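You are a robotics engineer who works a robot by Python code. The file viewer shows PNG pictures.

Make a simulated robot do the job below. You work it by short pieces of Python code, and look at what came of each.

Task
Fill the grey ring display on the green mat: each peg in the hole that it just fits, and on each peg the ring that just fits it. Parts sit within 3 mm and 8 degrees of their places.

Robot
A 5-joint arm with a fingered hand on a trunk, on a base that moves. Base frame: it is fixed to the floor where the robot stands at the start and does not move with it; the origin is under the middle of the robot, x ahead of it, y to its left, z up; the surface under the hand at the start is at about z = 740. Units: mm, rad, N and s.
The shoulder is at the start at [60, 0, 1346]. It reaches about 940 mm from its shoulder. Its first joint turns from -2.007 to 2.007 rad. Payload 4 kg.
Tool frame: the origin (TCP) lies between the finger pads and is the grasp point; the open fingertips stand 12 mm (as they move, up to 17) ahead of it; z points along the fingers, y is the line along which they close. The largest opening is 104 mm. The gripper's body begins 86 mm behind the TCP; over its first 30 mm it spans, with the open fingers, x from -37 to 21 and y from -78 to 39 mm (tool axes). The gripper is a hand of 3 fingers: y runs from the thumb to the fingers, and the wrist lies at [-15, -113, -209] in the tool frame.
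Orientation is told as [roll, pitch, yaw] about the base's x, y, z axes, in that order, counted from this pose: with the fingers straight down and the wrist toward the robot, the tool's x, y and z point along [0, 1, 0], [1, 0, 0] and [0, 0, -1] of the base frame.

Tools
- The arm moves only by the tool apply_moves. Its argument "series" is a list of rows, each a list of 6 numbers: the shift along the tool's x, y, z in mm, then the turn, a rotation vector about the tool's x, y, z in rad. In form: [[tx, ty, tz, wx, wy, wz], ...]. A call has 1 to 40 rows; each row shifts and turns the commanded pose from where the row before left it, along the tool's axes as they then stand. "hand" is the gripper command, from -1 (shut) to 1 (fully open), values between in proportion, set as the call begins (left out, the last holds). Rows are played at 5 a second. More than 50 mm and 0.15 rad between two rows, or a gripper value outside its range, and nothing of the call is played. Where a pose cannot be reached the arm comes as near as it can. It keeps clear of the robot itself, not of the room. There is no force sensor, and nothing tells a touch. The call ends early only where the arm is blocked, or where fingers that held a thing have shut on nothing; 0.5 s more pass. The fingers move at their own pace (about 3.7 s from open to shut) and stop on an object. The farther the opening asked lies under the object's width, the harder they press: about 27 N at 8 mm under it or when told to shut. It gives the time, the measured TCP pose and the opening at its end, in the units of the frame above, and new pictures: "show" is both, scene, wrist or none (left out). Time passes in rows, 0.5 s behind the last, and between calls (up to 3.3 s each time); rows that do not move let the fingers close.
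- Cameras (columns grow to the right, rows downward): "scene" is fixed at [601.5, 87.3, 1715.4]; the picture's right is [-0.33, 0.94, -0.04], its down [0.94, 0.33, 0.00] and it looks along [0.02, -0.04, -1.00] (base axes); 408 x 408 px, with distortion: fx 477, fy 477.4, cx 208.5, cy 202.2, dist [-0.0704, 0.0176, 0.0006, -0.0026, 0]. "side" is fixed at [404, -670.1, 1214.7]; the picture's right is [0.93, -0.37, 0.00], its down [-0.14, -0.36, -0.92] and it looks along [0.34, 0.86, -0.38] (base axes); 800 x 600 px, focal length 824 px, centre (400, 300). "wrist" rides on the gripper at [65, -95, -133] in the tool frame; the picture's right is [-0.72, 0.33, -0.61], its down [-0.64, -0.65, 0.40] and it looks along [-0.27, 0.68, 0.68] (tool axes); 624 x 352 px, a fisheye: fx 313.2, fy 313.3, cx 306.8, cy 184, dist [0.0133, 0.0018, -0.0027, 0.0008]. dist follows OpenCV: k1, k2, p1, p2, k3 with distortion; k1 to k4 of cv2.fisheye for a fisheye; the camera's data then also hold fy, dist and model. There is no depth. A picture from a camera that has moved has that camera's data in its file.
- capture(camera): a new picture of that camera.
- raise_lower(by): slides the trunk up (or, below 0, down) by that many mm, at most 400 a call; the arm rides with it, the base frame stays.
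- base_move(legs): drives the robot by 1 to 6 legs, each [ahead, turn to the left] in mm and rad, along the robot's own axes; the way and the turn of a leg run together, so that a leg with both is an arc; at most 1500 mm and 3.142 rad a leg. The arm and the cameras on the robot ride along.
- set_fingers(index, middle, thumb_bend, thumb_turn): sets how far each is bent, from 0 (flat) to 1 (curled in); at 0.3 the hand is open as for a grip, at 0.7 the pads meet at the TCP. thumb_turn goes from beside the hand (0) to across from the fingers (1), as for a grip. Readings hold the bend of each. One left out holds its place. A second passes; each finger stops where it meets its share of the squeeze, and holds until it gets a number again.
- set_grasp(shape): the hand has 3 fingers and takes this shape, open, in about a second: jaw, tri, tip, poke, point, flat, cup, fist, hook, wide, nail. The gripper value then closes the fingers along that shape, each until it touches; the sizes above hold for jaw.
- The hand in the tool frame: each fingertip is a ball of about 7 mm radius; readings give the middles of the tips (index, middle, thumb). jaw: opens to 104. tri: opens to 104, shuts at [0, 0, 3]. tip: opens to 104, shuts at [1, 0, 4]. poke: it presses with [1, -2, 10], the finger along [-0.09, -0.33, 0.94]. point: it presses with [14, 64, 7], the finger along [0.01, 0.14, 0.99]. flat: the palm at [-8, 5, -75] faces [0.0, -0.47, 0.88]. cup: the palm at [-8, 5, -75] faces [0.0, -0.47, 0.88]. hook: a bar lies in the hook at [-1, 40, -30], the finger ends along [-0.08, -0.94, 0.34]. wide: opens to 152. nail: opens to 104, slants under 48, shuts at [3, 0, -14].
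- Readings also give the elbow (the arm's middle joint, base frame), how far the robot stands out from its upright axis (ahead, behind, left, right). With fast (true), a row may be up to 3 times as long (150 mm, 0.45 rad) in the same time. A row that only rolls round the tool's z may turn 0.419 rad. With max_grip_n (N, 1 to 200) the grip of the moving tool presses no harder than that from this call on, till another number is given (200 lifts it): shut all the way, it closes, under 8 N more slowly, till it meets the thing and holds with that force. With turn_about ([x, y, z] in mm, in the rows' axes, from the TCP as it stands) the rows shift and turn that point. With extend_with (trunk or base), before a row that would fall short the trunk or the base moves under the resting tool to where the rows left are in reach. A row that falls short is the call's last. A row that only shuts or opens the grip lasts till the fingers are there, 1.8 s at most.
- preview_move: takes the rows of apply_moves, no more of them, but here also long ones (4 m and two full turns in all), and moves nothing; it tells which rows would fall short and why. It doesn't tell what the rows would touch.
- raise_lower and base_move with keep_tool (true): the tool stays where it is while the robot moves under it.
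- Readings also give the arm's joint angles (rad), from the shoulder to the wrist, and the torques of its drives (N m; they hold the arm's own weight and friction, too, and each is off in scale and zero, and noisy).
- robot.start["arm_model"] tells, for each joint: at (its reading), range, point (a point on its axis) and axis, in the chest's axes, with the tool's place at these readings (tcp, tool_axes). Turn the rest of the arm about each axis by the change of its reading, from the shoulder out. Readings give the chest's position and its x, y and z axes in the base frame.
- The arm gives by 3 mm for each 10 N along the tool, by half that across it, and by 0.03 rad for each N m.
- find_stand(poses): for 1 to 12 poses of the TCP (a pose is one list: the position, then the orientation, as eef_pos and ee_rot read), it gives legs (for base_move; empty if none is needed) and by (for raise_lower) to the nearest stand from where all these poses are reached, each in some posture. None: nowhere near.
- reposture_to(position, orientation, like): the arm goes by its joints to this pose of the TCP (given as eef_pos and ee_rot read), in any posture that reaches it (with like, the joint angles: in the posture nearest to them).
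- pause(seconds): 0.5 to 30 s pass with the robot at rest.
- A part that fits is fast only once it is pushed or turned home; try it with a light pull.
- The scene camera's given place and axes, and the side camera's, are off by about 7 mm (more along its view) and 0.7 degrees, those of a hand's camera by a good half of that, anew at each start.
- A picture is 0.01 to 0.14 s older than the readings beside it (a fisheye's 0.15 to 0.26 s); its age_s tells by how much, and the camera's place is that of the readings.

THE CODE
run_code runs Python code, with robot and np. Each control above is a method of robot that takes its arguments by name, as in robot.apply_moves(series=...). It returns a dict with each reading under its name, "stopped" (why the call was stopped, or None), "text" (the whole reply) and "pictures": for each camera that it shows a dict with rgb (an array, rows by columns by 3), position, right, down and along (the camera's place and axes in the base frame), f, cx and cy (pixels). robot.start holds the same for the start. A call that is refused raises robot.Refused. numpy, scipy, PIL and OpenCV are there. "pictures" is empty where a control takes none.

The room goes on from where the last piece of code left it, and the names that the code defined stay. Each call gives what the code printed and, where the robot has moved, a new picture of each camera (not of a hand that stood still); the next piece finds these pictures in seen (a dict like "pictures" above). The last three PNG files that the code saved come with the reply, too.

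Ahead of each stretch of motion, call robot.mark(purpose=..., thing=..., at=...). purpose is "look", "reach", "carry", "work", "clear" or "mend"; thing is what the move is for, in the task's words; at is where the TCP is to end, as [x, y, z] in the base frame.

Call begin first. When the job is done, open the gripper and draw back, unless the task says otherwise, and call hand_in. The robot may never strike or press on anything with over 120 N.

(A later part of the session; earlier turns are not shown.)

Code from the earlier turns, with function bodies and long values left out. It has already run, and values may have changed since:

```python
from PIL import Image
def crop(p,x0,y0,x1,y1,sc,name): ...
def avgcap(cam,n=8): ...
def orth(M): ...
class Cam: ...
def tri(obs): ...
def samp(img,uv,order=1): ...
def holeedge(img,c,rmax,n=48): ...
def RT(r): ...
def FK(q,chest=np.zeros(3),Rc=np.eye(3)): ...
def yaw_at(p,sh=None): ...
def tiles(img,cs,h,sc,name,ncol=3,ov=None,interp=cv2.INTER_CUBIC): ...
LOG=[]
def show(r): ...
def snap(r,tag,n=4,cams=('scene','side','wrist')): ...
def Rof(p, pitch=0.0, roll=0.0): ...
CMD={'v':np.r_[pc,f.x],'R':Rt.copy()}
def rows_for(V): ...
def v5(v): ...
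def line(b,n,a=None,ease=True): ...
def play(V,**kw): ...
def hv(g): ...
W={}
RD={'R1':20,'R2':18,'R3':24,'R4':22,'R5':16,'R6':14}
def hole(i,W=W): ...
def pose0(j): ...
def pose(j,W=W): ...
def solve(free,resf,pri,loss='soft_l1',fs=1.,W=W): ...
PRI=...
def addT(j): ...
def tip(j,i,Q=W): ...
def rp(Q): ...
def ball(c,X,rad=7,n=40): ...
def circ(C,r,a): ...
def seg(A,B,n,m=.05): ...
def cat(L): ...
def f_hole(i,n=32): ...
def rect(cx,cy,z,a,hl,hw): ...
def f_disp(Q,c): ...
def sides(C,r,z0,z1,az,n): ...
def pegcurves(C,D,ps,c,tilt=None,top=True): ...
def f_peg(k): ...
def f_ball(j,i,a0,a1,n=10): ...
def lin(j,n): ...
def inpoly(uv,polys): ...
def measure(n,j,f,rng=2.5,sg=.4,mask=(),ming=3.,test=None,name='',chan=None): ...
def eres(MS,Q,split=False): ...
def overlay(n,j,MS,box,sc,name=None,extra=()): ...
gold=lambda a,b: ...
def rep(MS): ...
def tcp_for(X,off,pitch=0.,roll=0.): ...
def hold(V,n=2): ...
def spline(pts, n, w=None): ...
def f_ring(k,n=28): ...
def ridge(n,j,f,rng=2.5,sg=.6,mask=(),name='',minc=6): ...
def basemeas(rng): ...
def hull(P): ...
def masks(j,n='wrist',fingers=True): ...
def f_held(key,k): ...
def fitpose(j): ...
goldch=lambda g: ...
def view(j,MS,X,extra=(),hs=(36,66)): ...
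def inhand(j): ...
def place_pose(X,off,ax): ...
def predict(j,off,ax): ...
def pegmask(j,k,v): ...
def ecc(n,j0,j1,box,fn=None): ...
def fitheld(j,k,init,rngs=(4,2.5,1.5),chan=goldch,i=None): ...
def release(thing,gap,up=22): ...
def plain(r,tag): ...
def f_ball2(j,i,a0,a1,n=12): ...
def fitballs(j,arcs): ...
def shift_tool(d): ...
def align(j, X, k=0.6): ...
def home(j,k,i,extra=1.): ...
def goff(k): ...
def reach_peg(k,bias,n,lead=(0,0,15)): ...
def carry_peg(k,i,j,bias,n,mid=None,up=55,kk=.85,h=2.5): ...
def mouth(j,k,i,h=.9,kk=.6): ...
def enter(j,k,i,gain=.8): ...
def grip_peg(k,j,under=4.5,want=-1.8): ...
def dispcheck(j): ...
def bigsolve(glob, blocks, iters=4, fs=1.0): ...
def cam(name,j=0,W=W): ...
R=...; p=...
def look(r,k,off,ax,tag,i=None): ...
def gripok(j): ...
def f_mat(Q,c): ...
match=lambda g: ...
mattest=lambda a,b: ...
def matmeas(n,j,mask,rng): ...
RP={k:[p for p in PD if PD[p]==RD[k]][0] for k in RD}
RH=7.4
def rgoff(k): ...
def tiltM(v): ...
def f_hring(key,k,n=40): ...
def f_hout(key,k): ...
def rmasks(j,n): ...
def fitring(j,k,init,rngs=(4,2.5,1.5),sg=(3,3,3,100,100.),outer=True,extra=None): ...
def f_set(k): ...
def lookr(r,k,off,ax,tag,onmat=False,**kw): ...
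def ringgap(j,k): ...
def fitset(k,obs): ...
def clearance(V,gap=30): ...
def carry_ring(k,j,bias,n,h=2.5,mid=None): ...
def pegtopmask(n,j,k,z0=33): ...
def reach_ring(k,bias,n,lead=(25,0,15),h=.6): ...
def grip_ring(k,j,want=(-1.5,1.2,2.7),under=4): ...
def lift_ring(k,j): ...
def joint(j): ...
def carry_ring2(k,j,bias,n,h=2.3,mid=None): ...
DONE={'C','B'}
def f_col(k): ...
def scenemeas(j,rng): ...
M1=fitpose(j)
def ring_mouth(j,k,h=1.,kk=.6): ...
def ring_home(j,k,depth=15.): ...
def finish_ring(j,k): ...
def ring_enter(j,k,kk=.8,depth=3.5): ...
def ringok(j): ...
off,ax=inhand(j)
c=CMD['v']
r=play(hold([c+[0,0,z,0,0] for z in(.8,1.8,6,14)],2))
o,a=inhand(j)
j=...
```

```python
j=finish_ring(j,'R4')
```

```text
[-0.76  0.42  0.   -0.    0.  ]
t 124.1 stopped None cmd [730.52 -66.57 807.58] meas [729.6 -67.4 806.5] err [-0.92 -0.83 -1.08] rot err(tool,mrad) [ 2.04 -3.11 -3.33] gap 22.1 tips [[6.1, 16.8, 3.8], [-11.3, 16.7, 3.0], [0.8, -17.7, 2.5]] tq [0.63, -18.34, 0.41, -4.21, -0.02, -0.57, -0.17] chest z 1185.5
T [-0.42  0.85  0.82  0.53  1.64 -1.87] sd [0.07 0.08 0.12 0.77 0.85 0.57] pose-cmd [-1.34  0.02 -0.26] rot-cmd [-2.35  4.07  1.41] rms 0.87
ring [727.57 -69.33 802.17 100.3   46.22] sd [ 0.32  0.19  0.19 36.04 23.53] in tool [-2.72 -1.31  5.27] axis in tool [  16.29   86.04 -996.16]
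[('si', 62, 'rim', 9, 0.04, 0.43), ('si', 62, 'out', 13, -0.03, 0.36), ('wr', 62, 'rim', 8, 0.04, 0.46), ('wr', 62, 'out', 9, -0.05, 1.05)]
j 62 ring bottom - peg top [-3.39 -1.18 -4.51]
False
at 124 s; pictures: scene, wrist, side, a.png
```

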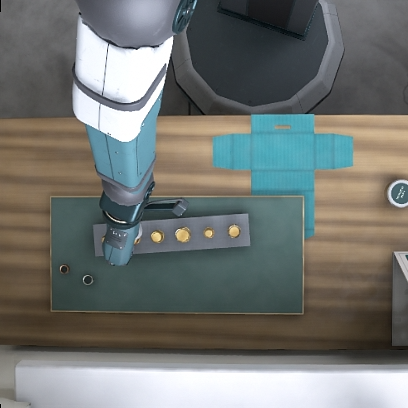

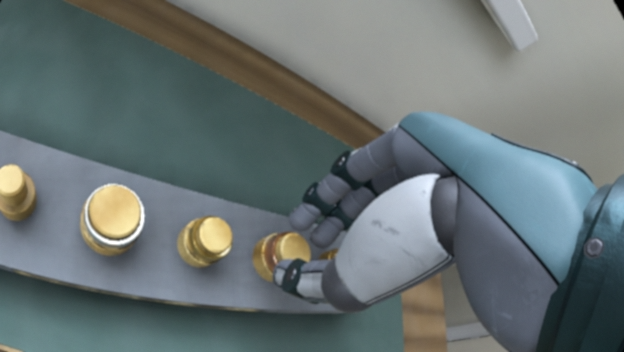

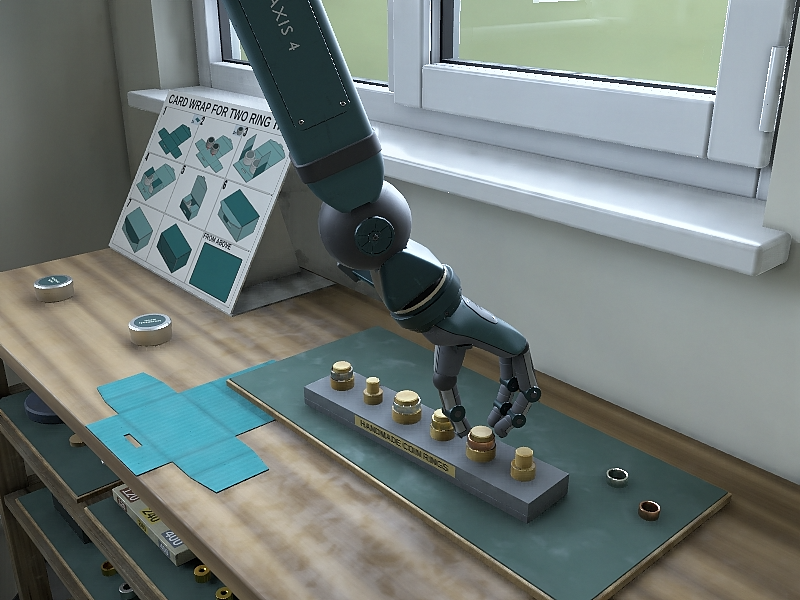

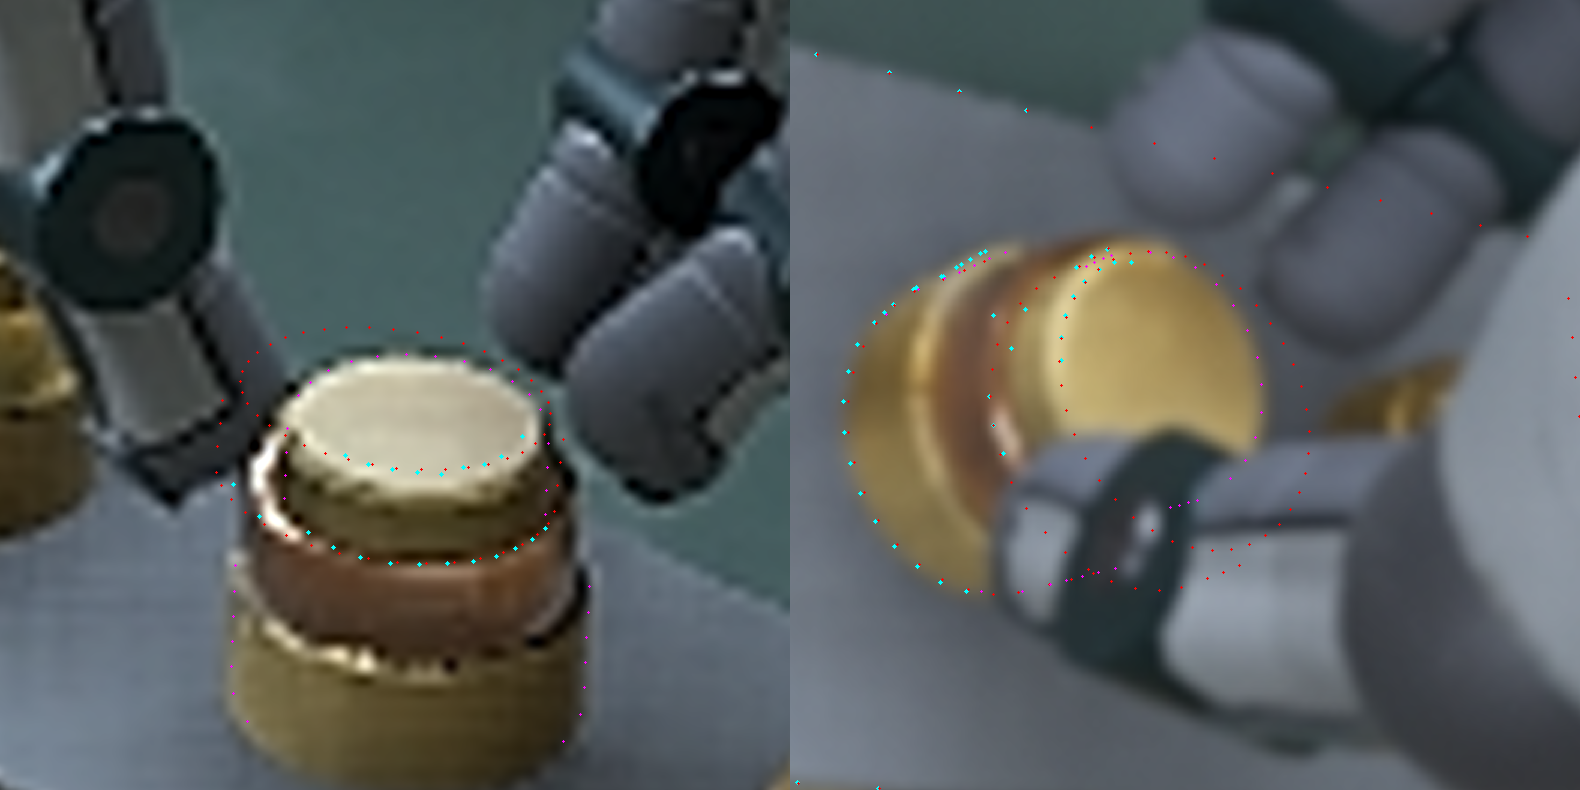

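```python
ims=[overlay('wrist',jj,[],(265,195,350,300),6) for jj in(59,60,61,62)]
Image.fromarray(np.vstack([np.hstack(ims[:2]),np.hstack(ims[2:])])).save('a.png')
gry=lambda a:np.log(a.mean(2)+10)
for a,b in((59,60),(60,61),(61,62),(42,43),(43,44),(48,49),(54,55)):
    print(a,b,'thumb',ecc('wrist',a,b,(286,268,335,296),gry),'index',ecc('wrist',a,b,(303,180,330,212),gry))
ims=[]
for jj in(60,61,62):
    u=cam('side').proj(pose(jj)[0]); ims.append(overlay('side',jj,[],(u[0]-32,u[1]-22,u[0]+32,u[1]+22),12,extra=[f_ball(jj,i,0,350,36) for i in range(3)])[:520,:760])
Image.fromarray(np.vstack(ims)).save('b.png')
for jj in(41,42,43,44,47,48,49,53,54,55,59,60,61,62): print(LOG[jj]['tag'],LOG[jj]['r']['bend'],LOG[jj]['r']['finger_gap'])
```

```text
59 60 thumb (0.895, array([-0.43,  0.68], dtype=float32)) index (0.987, array([0.44, 0.56], dtype=float32))
60 61 thumb (0.953, array([ 0.15, -0.53], dtype=float32)) index (0.952, array([-0.01, -0.15], dtype=float32))
61 62 thumb (0.69, array([-0.09, -0.93], dtype=float32)) index (0.692, array([-0.59,  0.91], dtype=float32))
42 43 thumb (0.979, array([-0.12, -1.56], dtype=float32)) index (0.68, array([-0.32,  1.75], dtype=float32))
43 44 thumb (0.996, array([-0.78,  0.86], dtype=float32)) index (0.872, array([ 0.15, -0.15], dtype=float32))
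48 49 thumb (0.946, array([-0.27,  1.58], dtype=float32)) index (0.969, array([0.86, 1.59], dtype=float32))
54 55 thumb (0.812, array([-0.72,  0.61], dtype=float32)) index (0.995, array([-0.03, -0.06], dtype=float32))
gripR3 [0.62, 0.61, 0.61, 1.0] 24.1
liftR3 [0.62, 0.61, 0.62, 1.0] 22.6
aboveR3 [0.61, 0.61, 0.63, 1.0] 20.5
onR3 [0.61, 0.61, 0.61, 1.0] 22.5
gripR1 [0.62, 0.62, 0.62, 1.0] 20.7
liftR1 [0.63, 0.62, 0.63, 1.0] 19.7
aboveR1 [0.62, 0.62, 0.62, 1.0] 20.1
gripR2 [0.65, 0.64, 0.63, 1.0] 17.6
aboveR2 [0.64, 0.64, 0.63, 1.0] 17.9
mouthR2 [0.64, 0.65, 0.62, 1.0] 18.6
gripR4 [0.62, 0.61, 0.61, 1.0] 23.5
liftR4 [0.62, 0.61, 0.61, 1.0] 22.8
aboveR4 [0.62, 0.62, 0.62, 1.0] 21.5
onR4 [0.62, 0.63, 0.61, 1.0] 22.1
at 124 s; pictures: a.png, b.png
```

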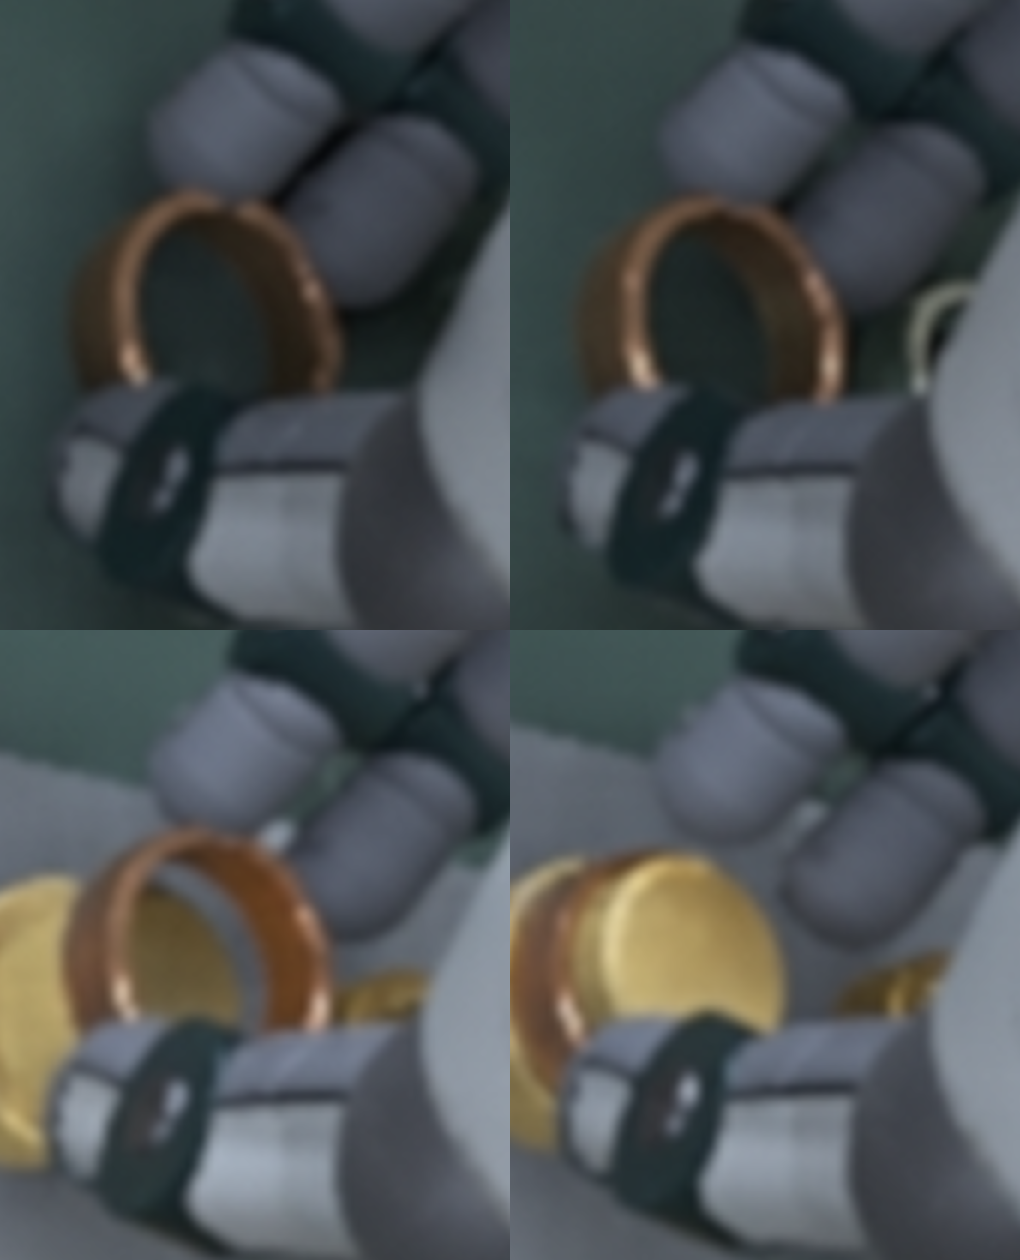

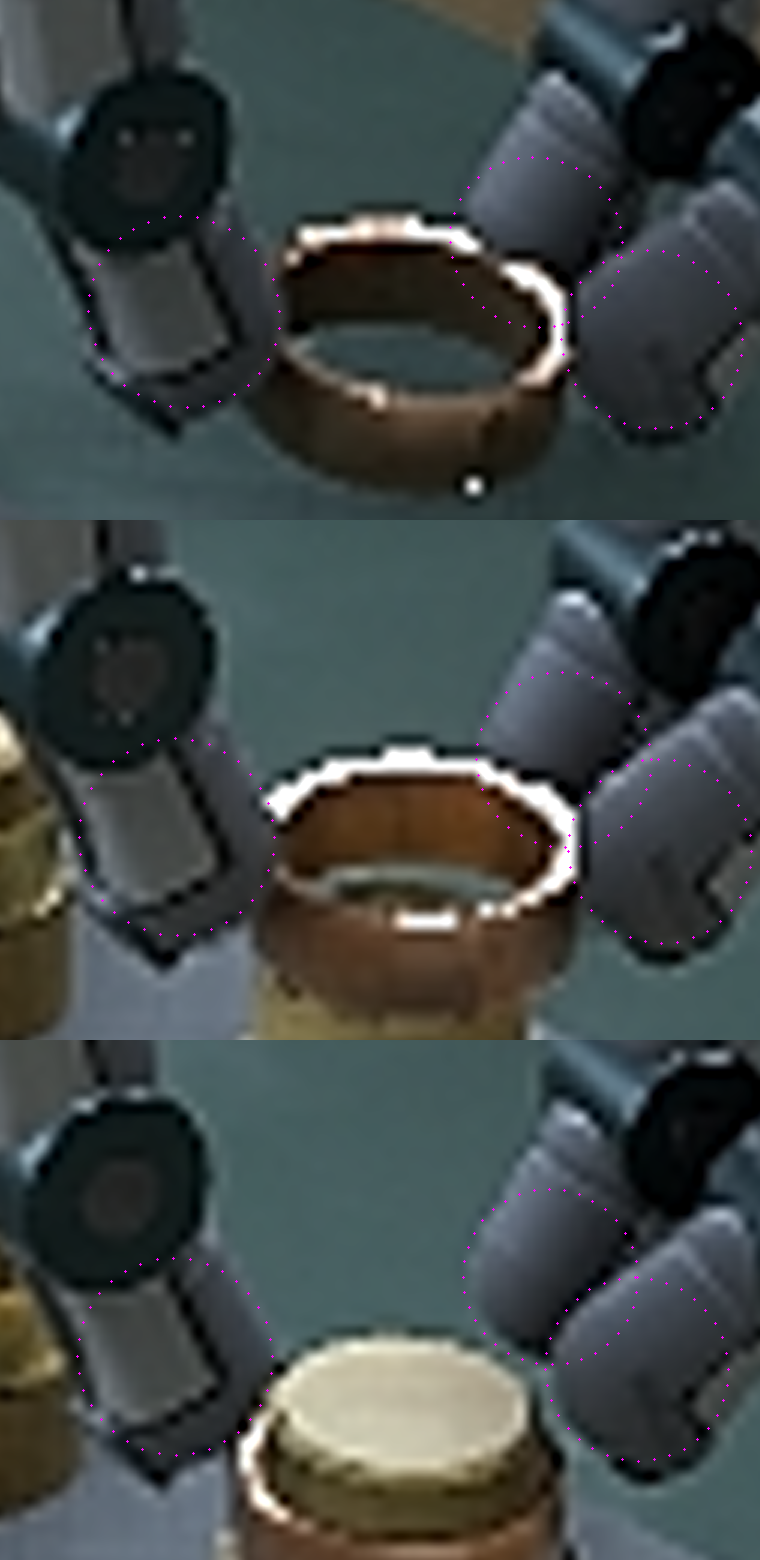

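```python
DONE.add('D')
AXR=np.array([-.05,0,-1.]);AXR/=np.linalg.norm(AXR)
c=CMD['v'].copy(); robot.mark(purpose='clear',thing='22 mm ring',at=(c[:3]+[0,0,11]).tolist())
r=play(line(c+[0,0,11,0,0],2),hand=hv(29))
j=reach_ring('R5',[-1.4,.5,.4],9,h=.5)
joint(j)
crop(LOG[j]['side'],320,345,560,495,6,'b.png')
```

```text
t 124.8 stopped None cmd [730.52 -66.57 818.58] meas [728.8 -64.3 818.6] err [-1.72  2.27  0.02] rot err(tool,mrad) [ 4.05 -1.11 -3.4 ] gap 29.7 tips [[6.1, 20.8, 4.1], [-10.4, 22.5, 3.9], [0.6, -22.0, 3.1]] tq [0.55, -17.4, 0.38, -4.41, 0.06, -0.58, -0.16] chest z 1185.5
clear 7.150678746678523
t 127.1 stopped None cmd [ 845.38 -128.9   763.53] meas [ 844.6 -130.4  763.1] err [-0.78 -1.5  -0.43] rot err(tool,mrad) [-1.12 -0.04 -2.31] gap 30.2 tips [[6.1, 20.8, 4.1], [-10.4, 22.5, 3.9], [0.6, -22.0, 3.1]] tq [0.25, -20.38, 0.25, -5.37, -0.01, -0.54, -0.14] chest z 1185.5
want [-2.    1.38  4.2 ]
T [-0.15  0.56  0.15  0.07 -0.78 -0.59] sd [0.22 0.47 0.22 1.22 1.83 0.81] pose-cmd [-0.94 -0.95 -0.28] rot-cmd [-0.1  -1.76  1.77] rms 0.39
ring [ 844.61 -131.48  759.79   -0.07   -2.45] sd [0.09 0.07 0.08 2.9  2.89] in tool [-1.42  0.37  3.54] axis in tool [ -52.24    2.02 -998.63]
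[('si', 63, 'rim', 40, -0.09, 0.2), ('si', 63, 'out', 18, -0.15, 0.52), ('wr', 63, 'rim', 30, 0.23, 0.26), ('wr', 63, 'out', 2, 1.29, 0.15)]
j 63 ring bottom - peg top [ 93.93 -17.68 -46.52]
joint in tool [-1.59  0.68  3.92] [0.15 0.32 0.2 ]
at 127 s; pictures: scene, wrist, side, a.png, b.png
```

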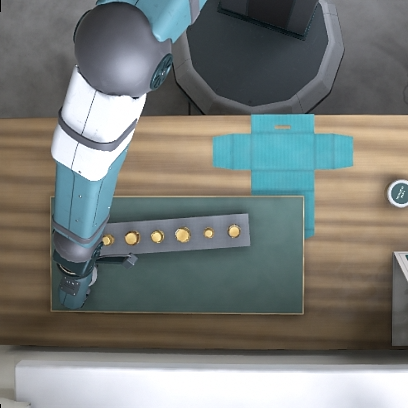

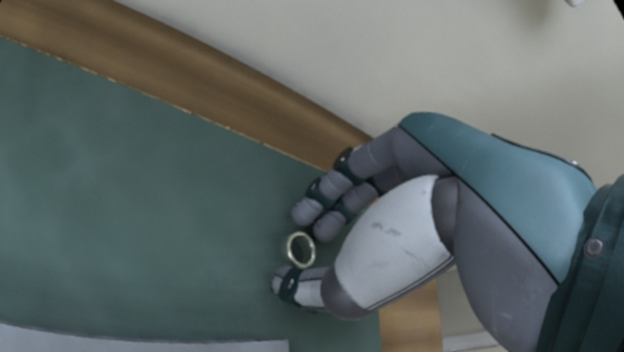

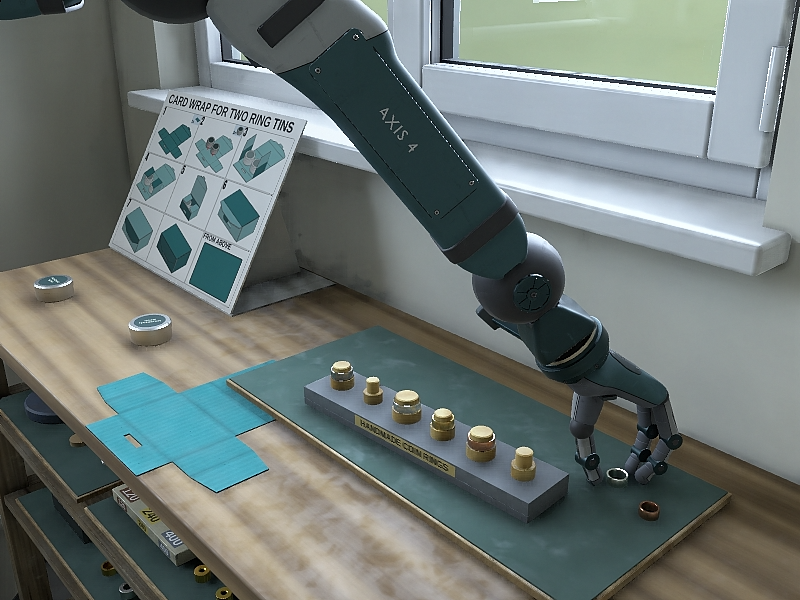

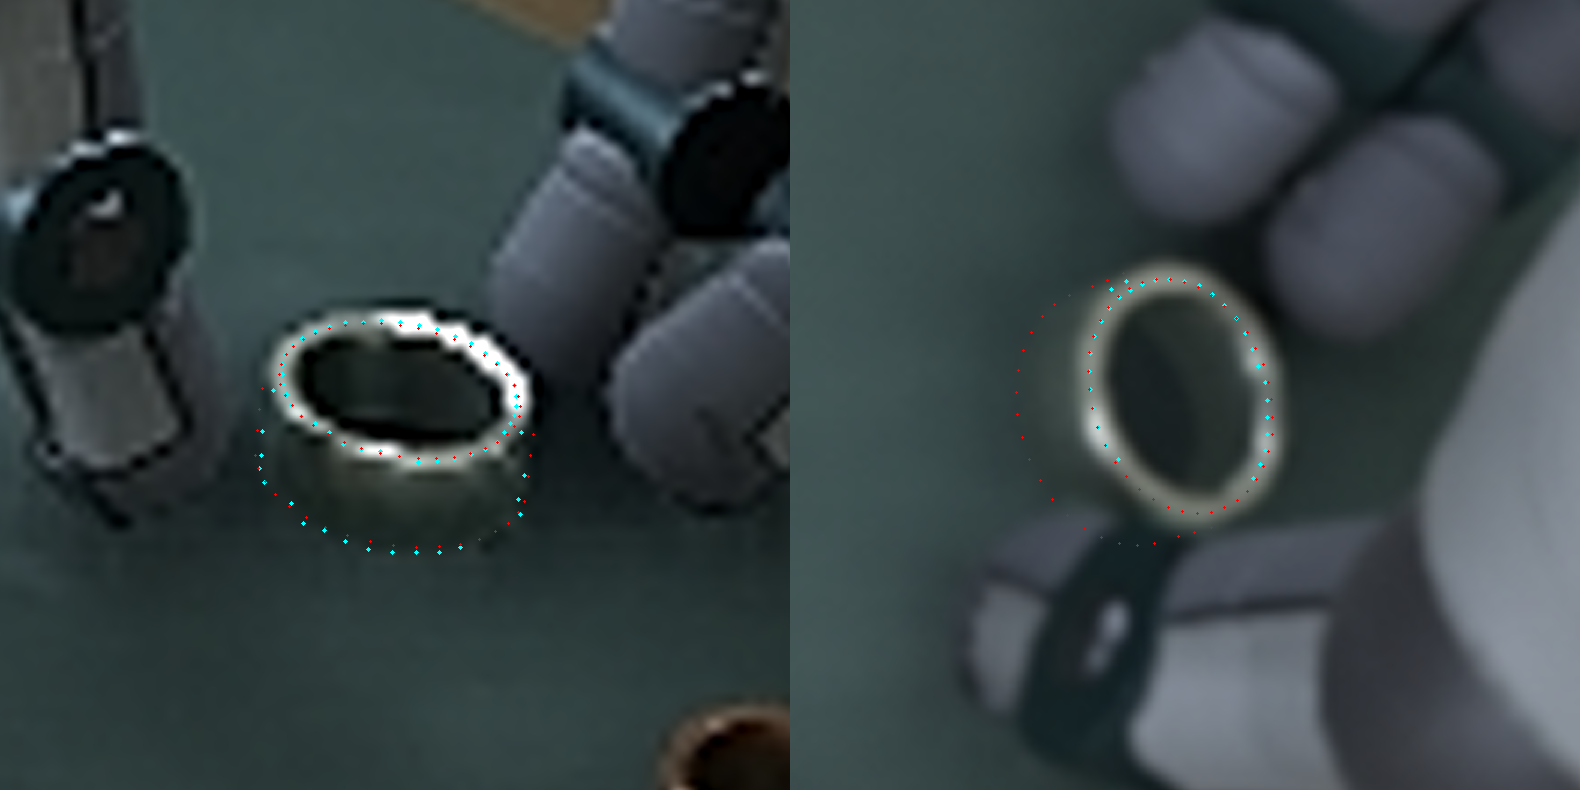

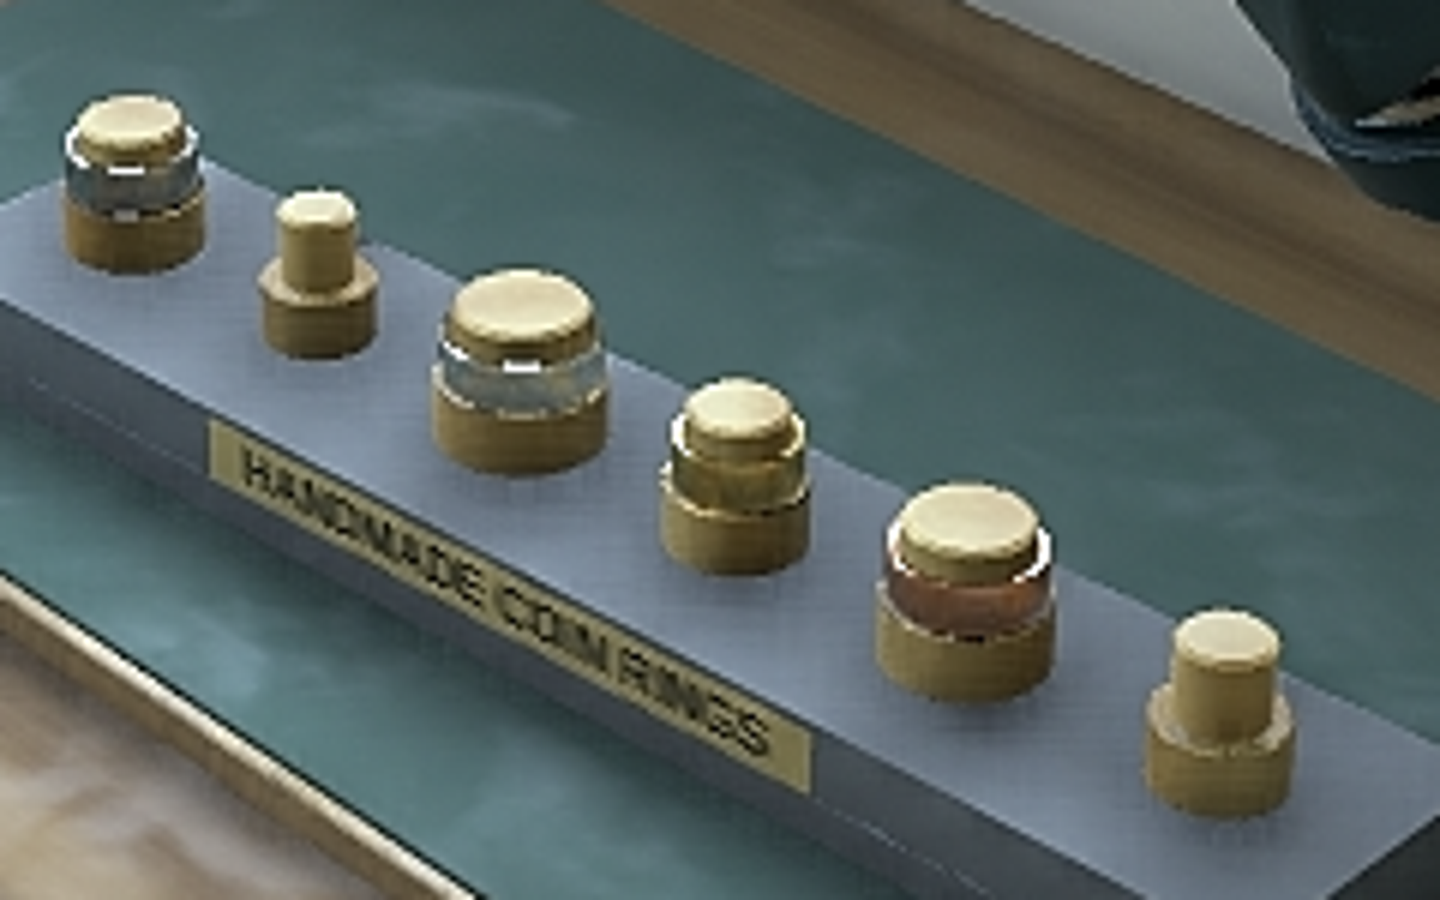

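```python
j=grip_ring('R5',j,want=(-1.4,1.2,2.7)); joint(j)
```

```text
t 128.6 stopped None cmd [ 844.83 -129.08  762.32] meas [ 845.1 -130.2  762.9] err [ 0.27 -1.12  0.58] rot err(tool,mrad) [-3.13 -0.04 -2.62] gap 16.2 tips [[6.7, 13.2, 4.7], [-10.6, 15.6, 4.1], [0.2, -13.6, 2.3]] tq [1.13, -18.6, 0.59, -4.7, -0.04, -0.03, -0.22] chest z 1185.5
T [ 0.2   0.9   0.33 -0.14 -1.08 -0.61] sd [0.22 0.46 0.22 1.22 1.84 0.79] pose-cmd [ 0.47 -0.22  0.91] rot-cmd [-0.58 -4.05  2.16] rms 0.37
ring [ 845.65 -131.91  759.72   -5.47  -34.17] sd [ 0.16  0.09  0.1  16.06 12.53] in tool [-2.36  0.68  3.64] axis in tool [ -84.49    3.22 -996.42]
[('si', 64, 'rim', 29, 0.11, 0.3), ('si', 64, 'out', 13, -0.11, 0.23), ('wr', 64, 'rim', 17, -0.15, 0.34), ('wr', 64, 'out', 1, 0.75, 0.0)]
j 64 ring bottom - peg top [ 95.02 -17.87 -46.59]
joint in tool [-2.48  0.97  3.88] [0.18 0.4  0.21]
at 129 s; pictures: scene, wrist, side, a.png
```

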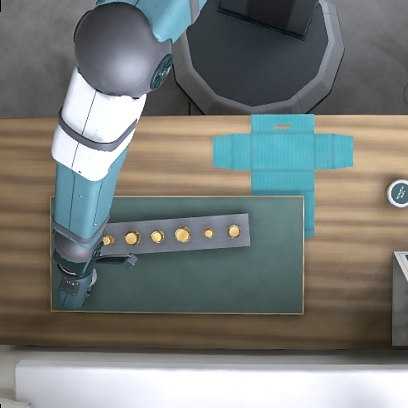

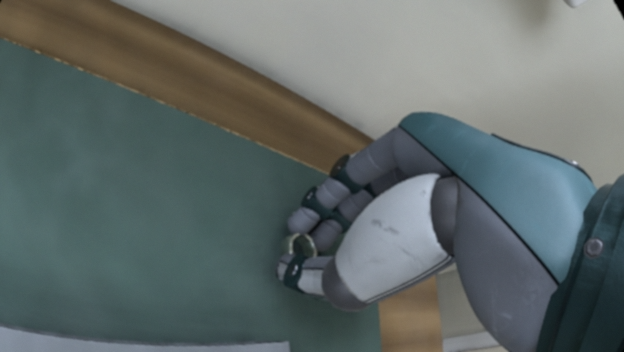

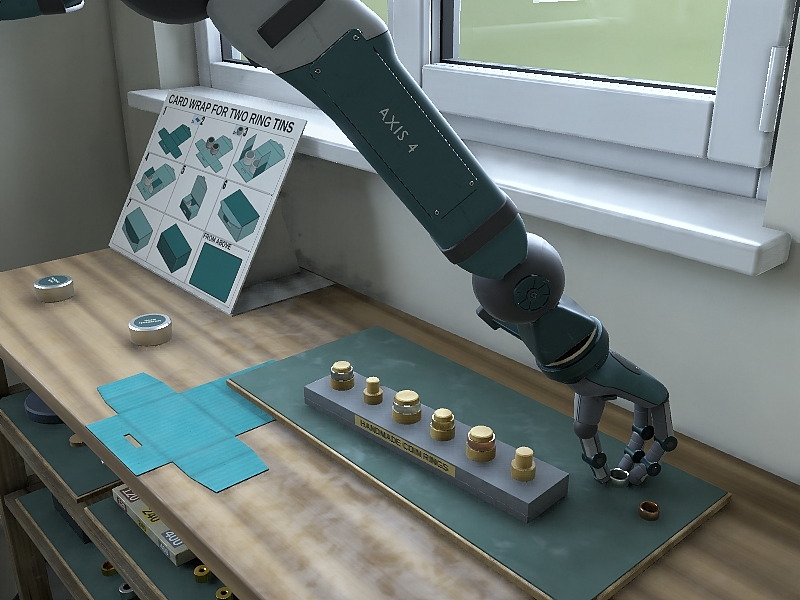

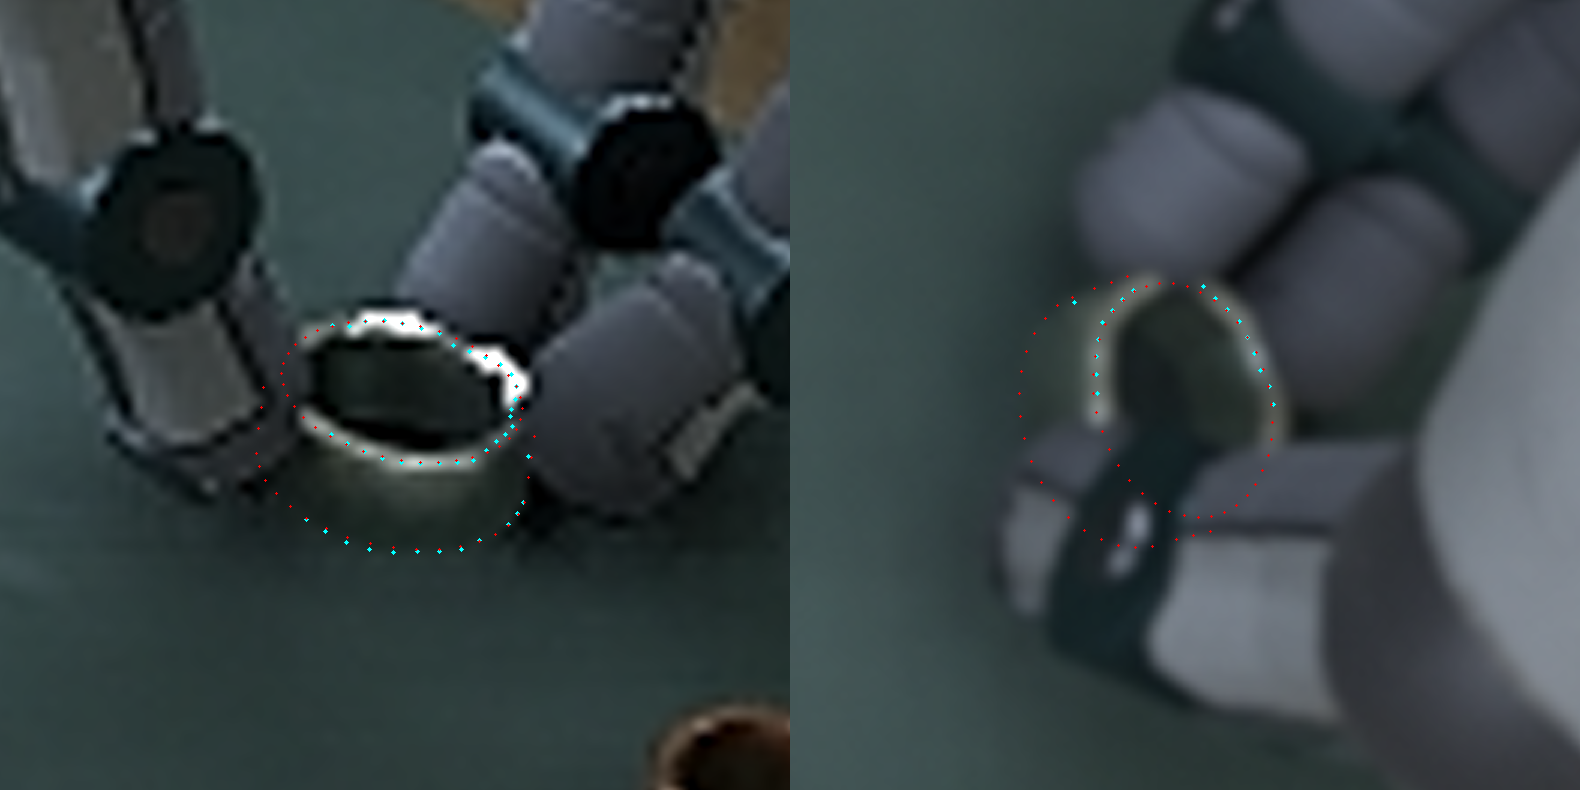

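```python
def carry_ring2(k,j,bias,n,h=2.3,mid=None,up=840):
    o,_=inhand(j); off=np.array([o[0],1.,4.1]); ax=np.array([-.045,-.005,-1]); ax/=np.linalg.norm(ax); top=W['S'+RP[k]]+[0,0,W['ps'][5]]
    tgt=place_pose(top+[0,0,7.7+h],off,ax)-np.r_[bias,0,0]
    robot.mark(purpose='carry',thing='%d mm ring'%RD[k],at=(tgt[:3]-[0,0,16]).tolist())
    c=CMD['v']; P=[np.r_[c[:2],up,c[3:]]]+([] if mid is None else [np.r_[m,(c[3:]+tgt[3:])/2] for m in mid])+[tgt+[0,0,26,0,0],tgt]
    V=[c+[0,0,1,0,0],c+[0,0,2.2,0,0]]+spline(P,n); cl=clearance(V); print('clear',cl); assert cl>4
    r=play(hold(V,2)); return lookr(r,k,off,ax,'above'+k)
j=carry_ring2('R5',j,[-1.3,0,0],8,h=2.2)
```

```text
clear 8.226084622462508
t 131.2 stopped None cmd [ 751.39 -111.    812.5 ] meas [ 751.2 -110.7  812.6] err [-0.19  0.3   0.1 ] rot err(tool,mrad) [ 2.81 -2.06 -4.25] gap 15.6 tips [[6.0, 13.9, 3.9], [-10.5, 13.7, 3.7], [-0.5, -15.3, 3.4]] tq [0.54, -17.76, 0.33, -5.59, 0.01, -0.59, -0.13] chest z 1185.5
T [ 0.35  0.23  0.58  0.72 -0.75 -0.13] sd [0.07 0.09 0.13 0.81 0.93 0.57] pose-cmd [0.15 0.53 0.68] rot-cmd [-0.87  2.51  4.  ] rms 0.95
ring [ 750.11 -115.64  810.38 -116.09  -45.35] sd [ 0.37  0.25  0.23 69.64 45.53] in tool [-5.19 -0.68  3.05] axis in tool [-106.67 -115.64 -987.55]
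[('si', 65, 'rim', 1, 0.2, 0.0), ('si', 65, 'out', 13, -0.14, 0.48), ('wr', 65, 'rim', 3, 0.07, 0.77), ('wr', 65, 'out', 5, -0.22, 0.78)]
j 65 ring bottom - peg top [ 0.32 -1.52  4.13]
at 131 s; pictures: scene, wrist, side, a.png
```

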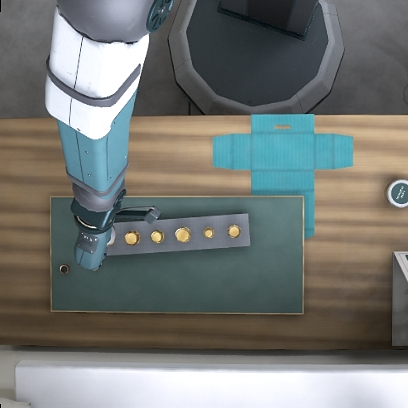

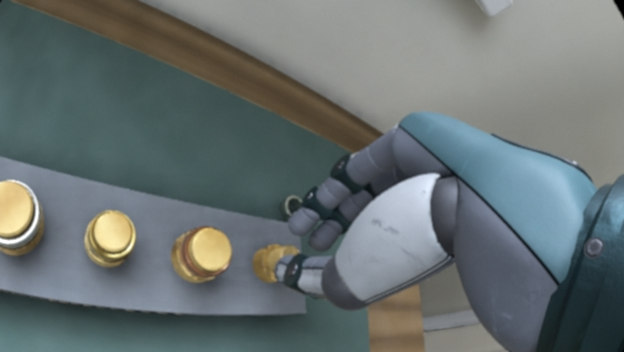

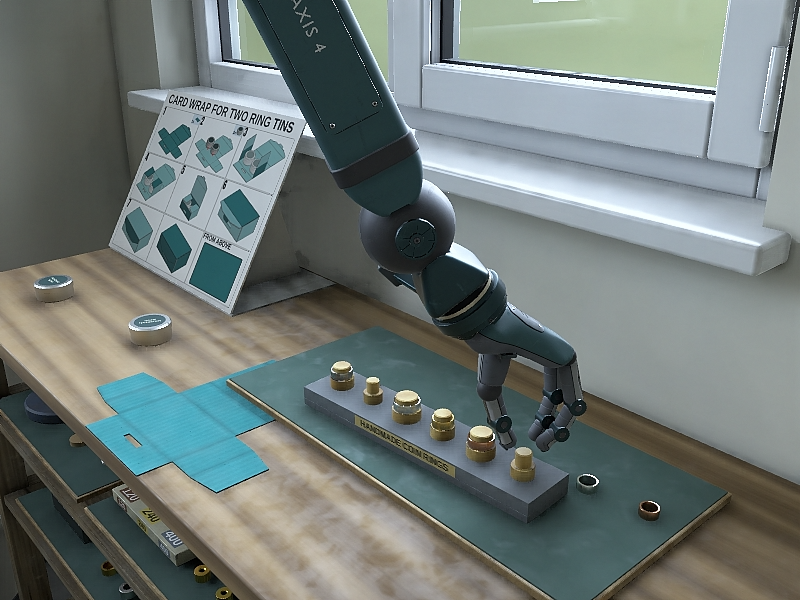

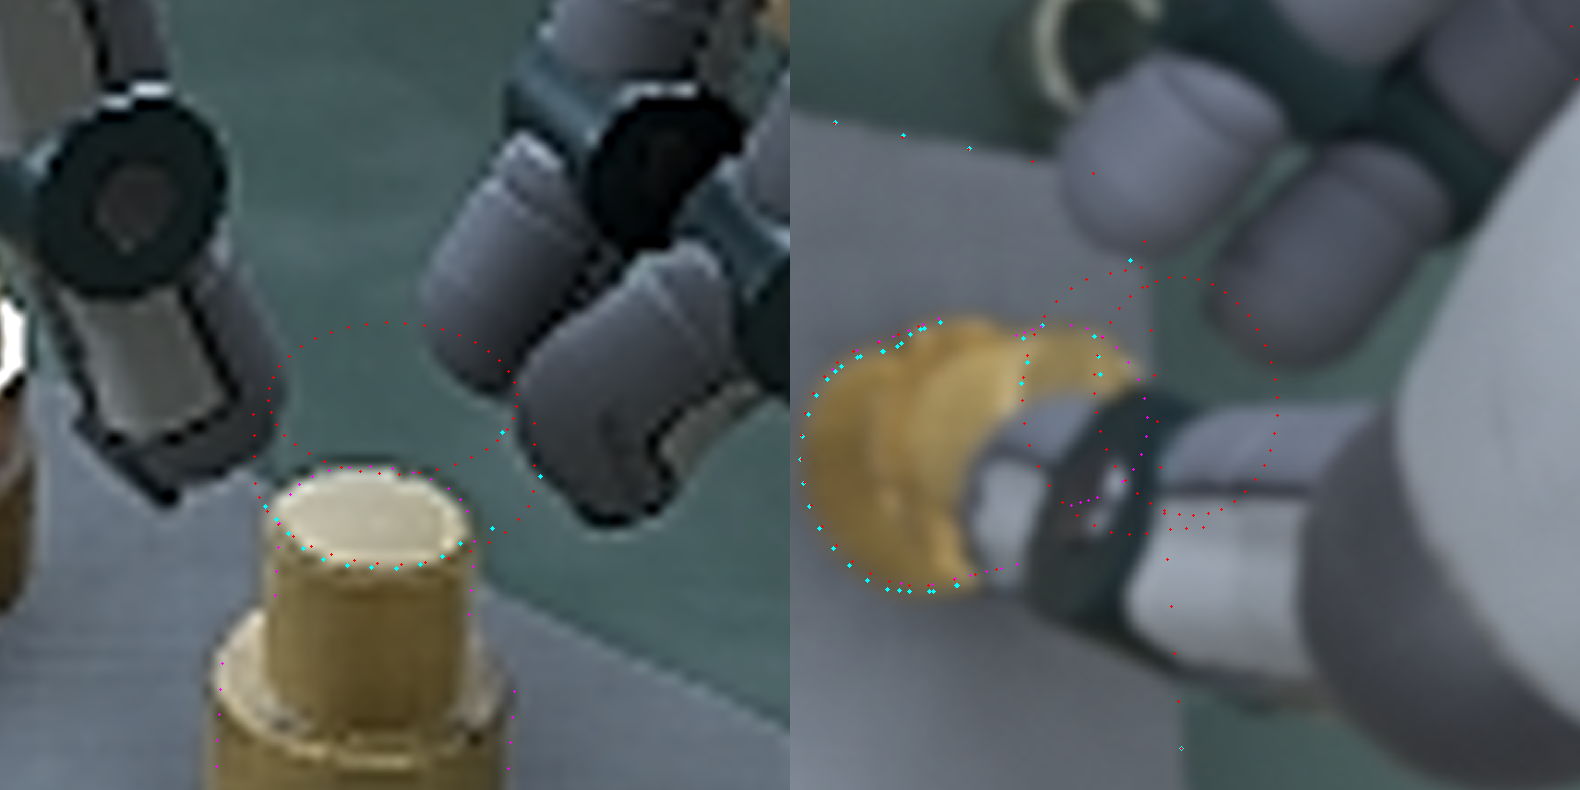

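```python
X=cam('side').onz(np.array([587.7,480.5]),W['zm'][0]+RH); print(X)
W['R5']=X[:2].copy(); M2=fitring(j,'R5',np.r_[X,0,0],sg=(2,2,.2,3,3),extra=lambda n:masks(j,n) if n=='wrist' else []); W['R5']=W['P%d'%j][:2].copy()
view(j,M2,W['P%d'%j][:3])
def dispuv(X):
    d=W['disp'];u=np.array([np.cos(d[3]),np.sin(d[3])]);v=np.array([u[1],-u[0]]);q=np.array(X)[:2]-d[:2]; return np.array([-(q@u)-d[5],q@v-d[6]])
print('beyond end, beyond far edge',dispuv(W['R5']),dispuv(W['R6']))
FREEH=set(); dispcheck(j)
```

```text
[ 813.21 -128.45  759.33]
ring [ 813.12 -128.61  759.3    -0.75   -0.75] sd [0.11 0.09 0.09 2.93 2.93] in tool [-6.89 63.9  53.79] axis in tool [ -47.02   -7.99 -998.86]
[('si', 65, 'rim', 40, 0.01, 0.22), ('si', 65, 'out', 20, -0.39, 0.57), ('wr', 65, 'rim', 17, -0.06, 0.18), ('wr', 65, 'out', 5, 0.44, 0.83)]
beyond end, beyond far edge [ 8.41 19.99] [70.7  23.66]
display moved [-0.08 -0.09] mrad 0.11844542593220098
at 131 s; pictures: a.png
```

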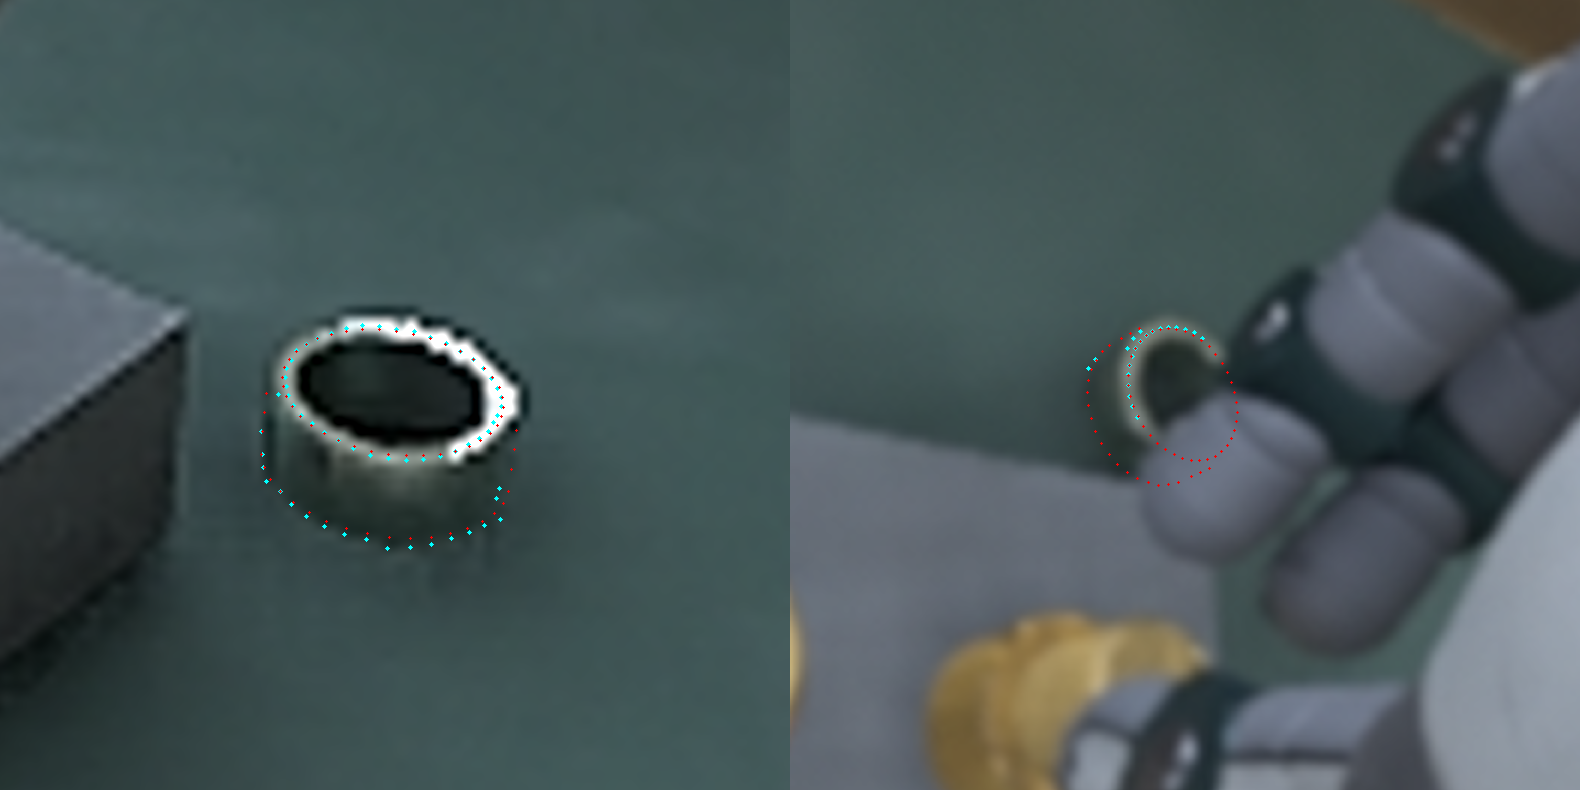

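```python
TH=np.array([.6,-28.2,3.1])
g=tcp_for(np.r_[W['R5'],W['zm']+RH+10.5],TH,-.03,0)-np.r_[-.8,0,.3,0,0]
robot.mark(purpose='mend',thing='16 mm ring',at=g[:3].tolist())
V=spline([CMD['v']+[0,0,22,0,0],np.r_[g[:2],835,g[3:]],g+[0,0,35,0,0],g],9); print(np.array(V)[:,:3],clearance(V,42),clearance(V,20))
assert min(clearance(V,42),clearance(V,20))>1.5
r=play(hold(V,2),hand=hv(42))
snap(r,'thumbR5'); j=len(LOG)-1; addT(j); PRI['T%d'%j]=(0,np.array([.8,.8,.9,2,2,1.5])); M1=fitpose(j)
p,R=pose(j); print('thumb - ring',p+R@TH-np.r_[W['R5'],W['zm']+RH])
W['B%d_2'%j]=np.r_[TH,7.6]; view(j,M1,np.r_[W['R5'],W['zm']+14],extra=[f_ring('R5'),f_ball2(j,2,0,350,36)])
```

```text
[[ 753.71 -111.62  817.93]
 [ 764.31 -114.48  823.86]
 [ 780.7  -118.9   826.78]
 [ 800.01 -124.11  826.06]
 [ 819.45 -129.35  820.45]
 [ 834.41 -133.38  808.1 ]
 [ 840.31 -134.97  792.13]
 [ 841.2  -135.21  779.57]
 [ 841.23 -135.22  773.48]] 1.0889772761845506 1.0889772761845506
Traceback (most recent call last):
  File "code75", line 6, in <module>
    assert min(clearance(V,42),clearance(V,20))>1.5
           ^^^^^^^^^^^^^^^^^^^^^^^^^^^^^^^^^^^^^^^^
AssertionError
at 131 s; pictures: none, as the robot has not moved
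```

```python
r=play(hold(V,2),hand=hv(42))
snap(r,'thumbR5'); j=len(LOG)-1; addT(j); PRI['T%d'%j]=(0,np.array([.8,.8,.9,2,2,1.5])); M1=fitpose(j)
p,R=pose(j); print('thumb - ring',p+R@TH-np.r_[W['R5'],W['zm']+RH])
W['B%d_2'%j]=np.r_[TH,7.6]; view(j,M1,np.r_[W['R5'],W['zm']+14],extra=[f_ring('R5'),f_ball2(j,2,0,350,36)])
```

```text
t 133.4 stopped None cmd [ 841.23 -135.22  773.48] meas [ 839.2 -135.4  773.1] err [-2.03 -0.18 -0.38] rot err(tool,mrad) [-1.01 -2.82 -5.81] gap 42.4 tips [[6.4, 27.8, 3.1], [-10.4, 27.8, 5.1], [-0.5, -29.2, 3.3]] tq [0.93, -21.41, 0.5, -6.1, -0.01, -0.71, -0.18] chest z 1185.5
T [ 0.76  0.61  1.   -0.2  -0.44  0.57] sd [0.13 0.25 0.22 1.2  1.83 0.8 ] pose-cmd [-1.27  0.43  0.62] rot-cmd [-3.34 -0.79  6.29] rms 0.57
thumb - ring [-0.51  0.24 10.77]
at 133 s; pictures: scene, wrist, side, a.png
```

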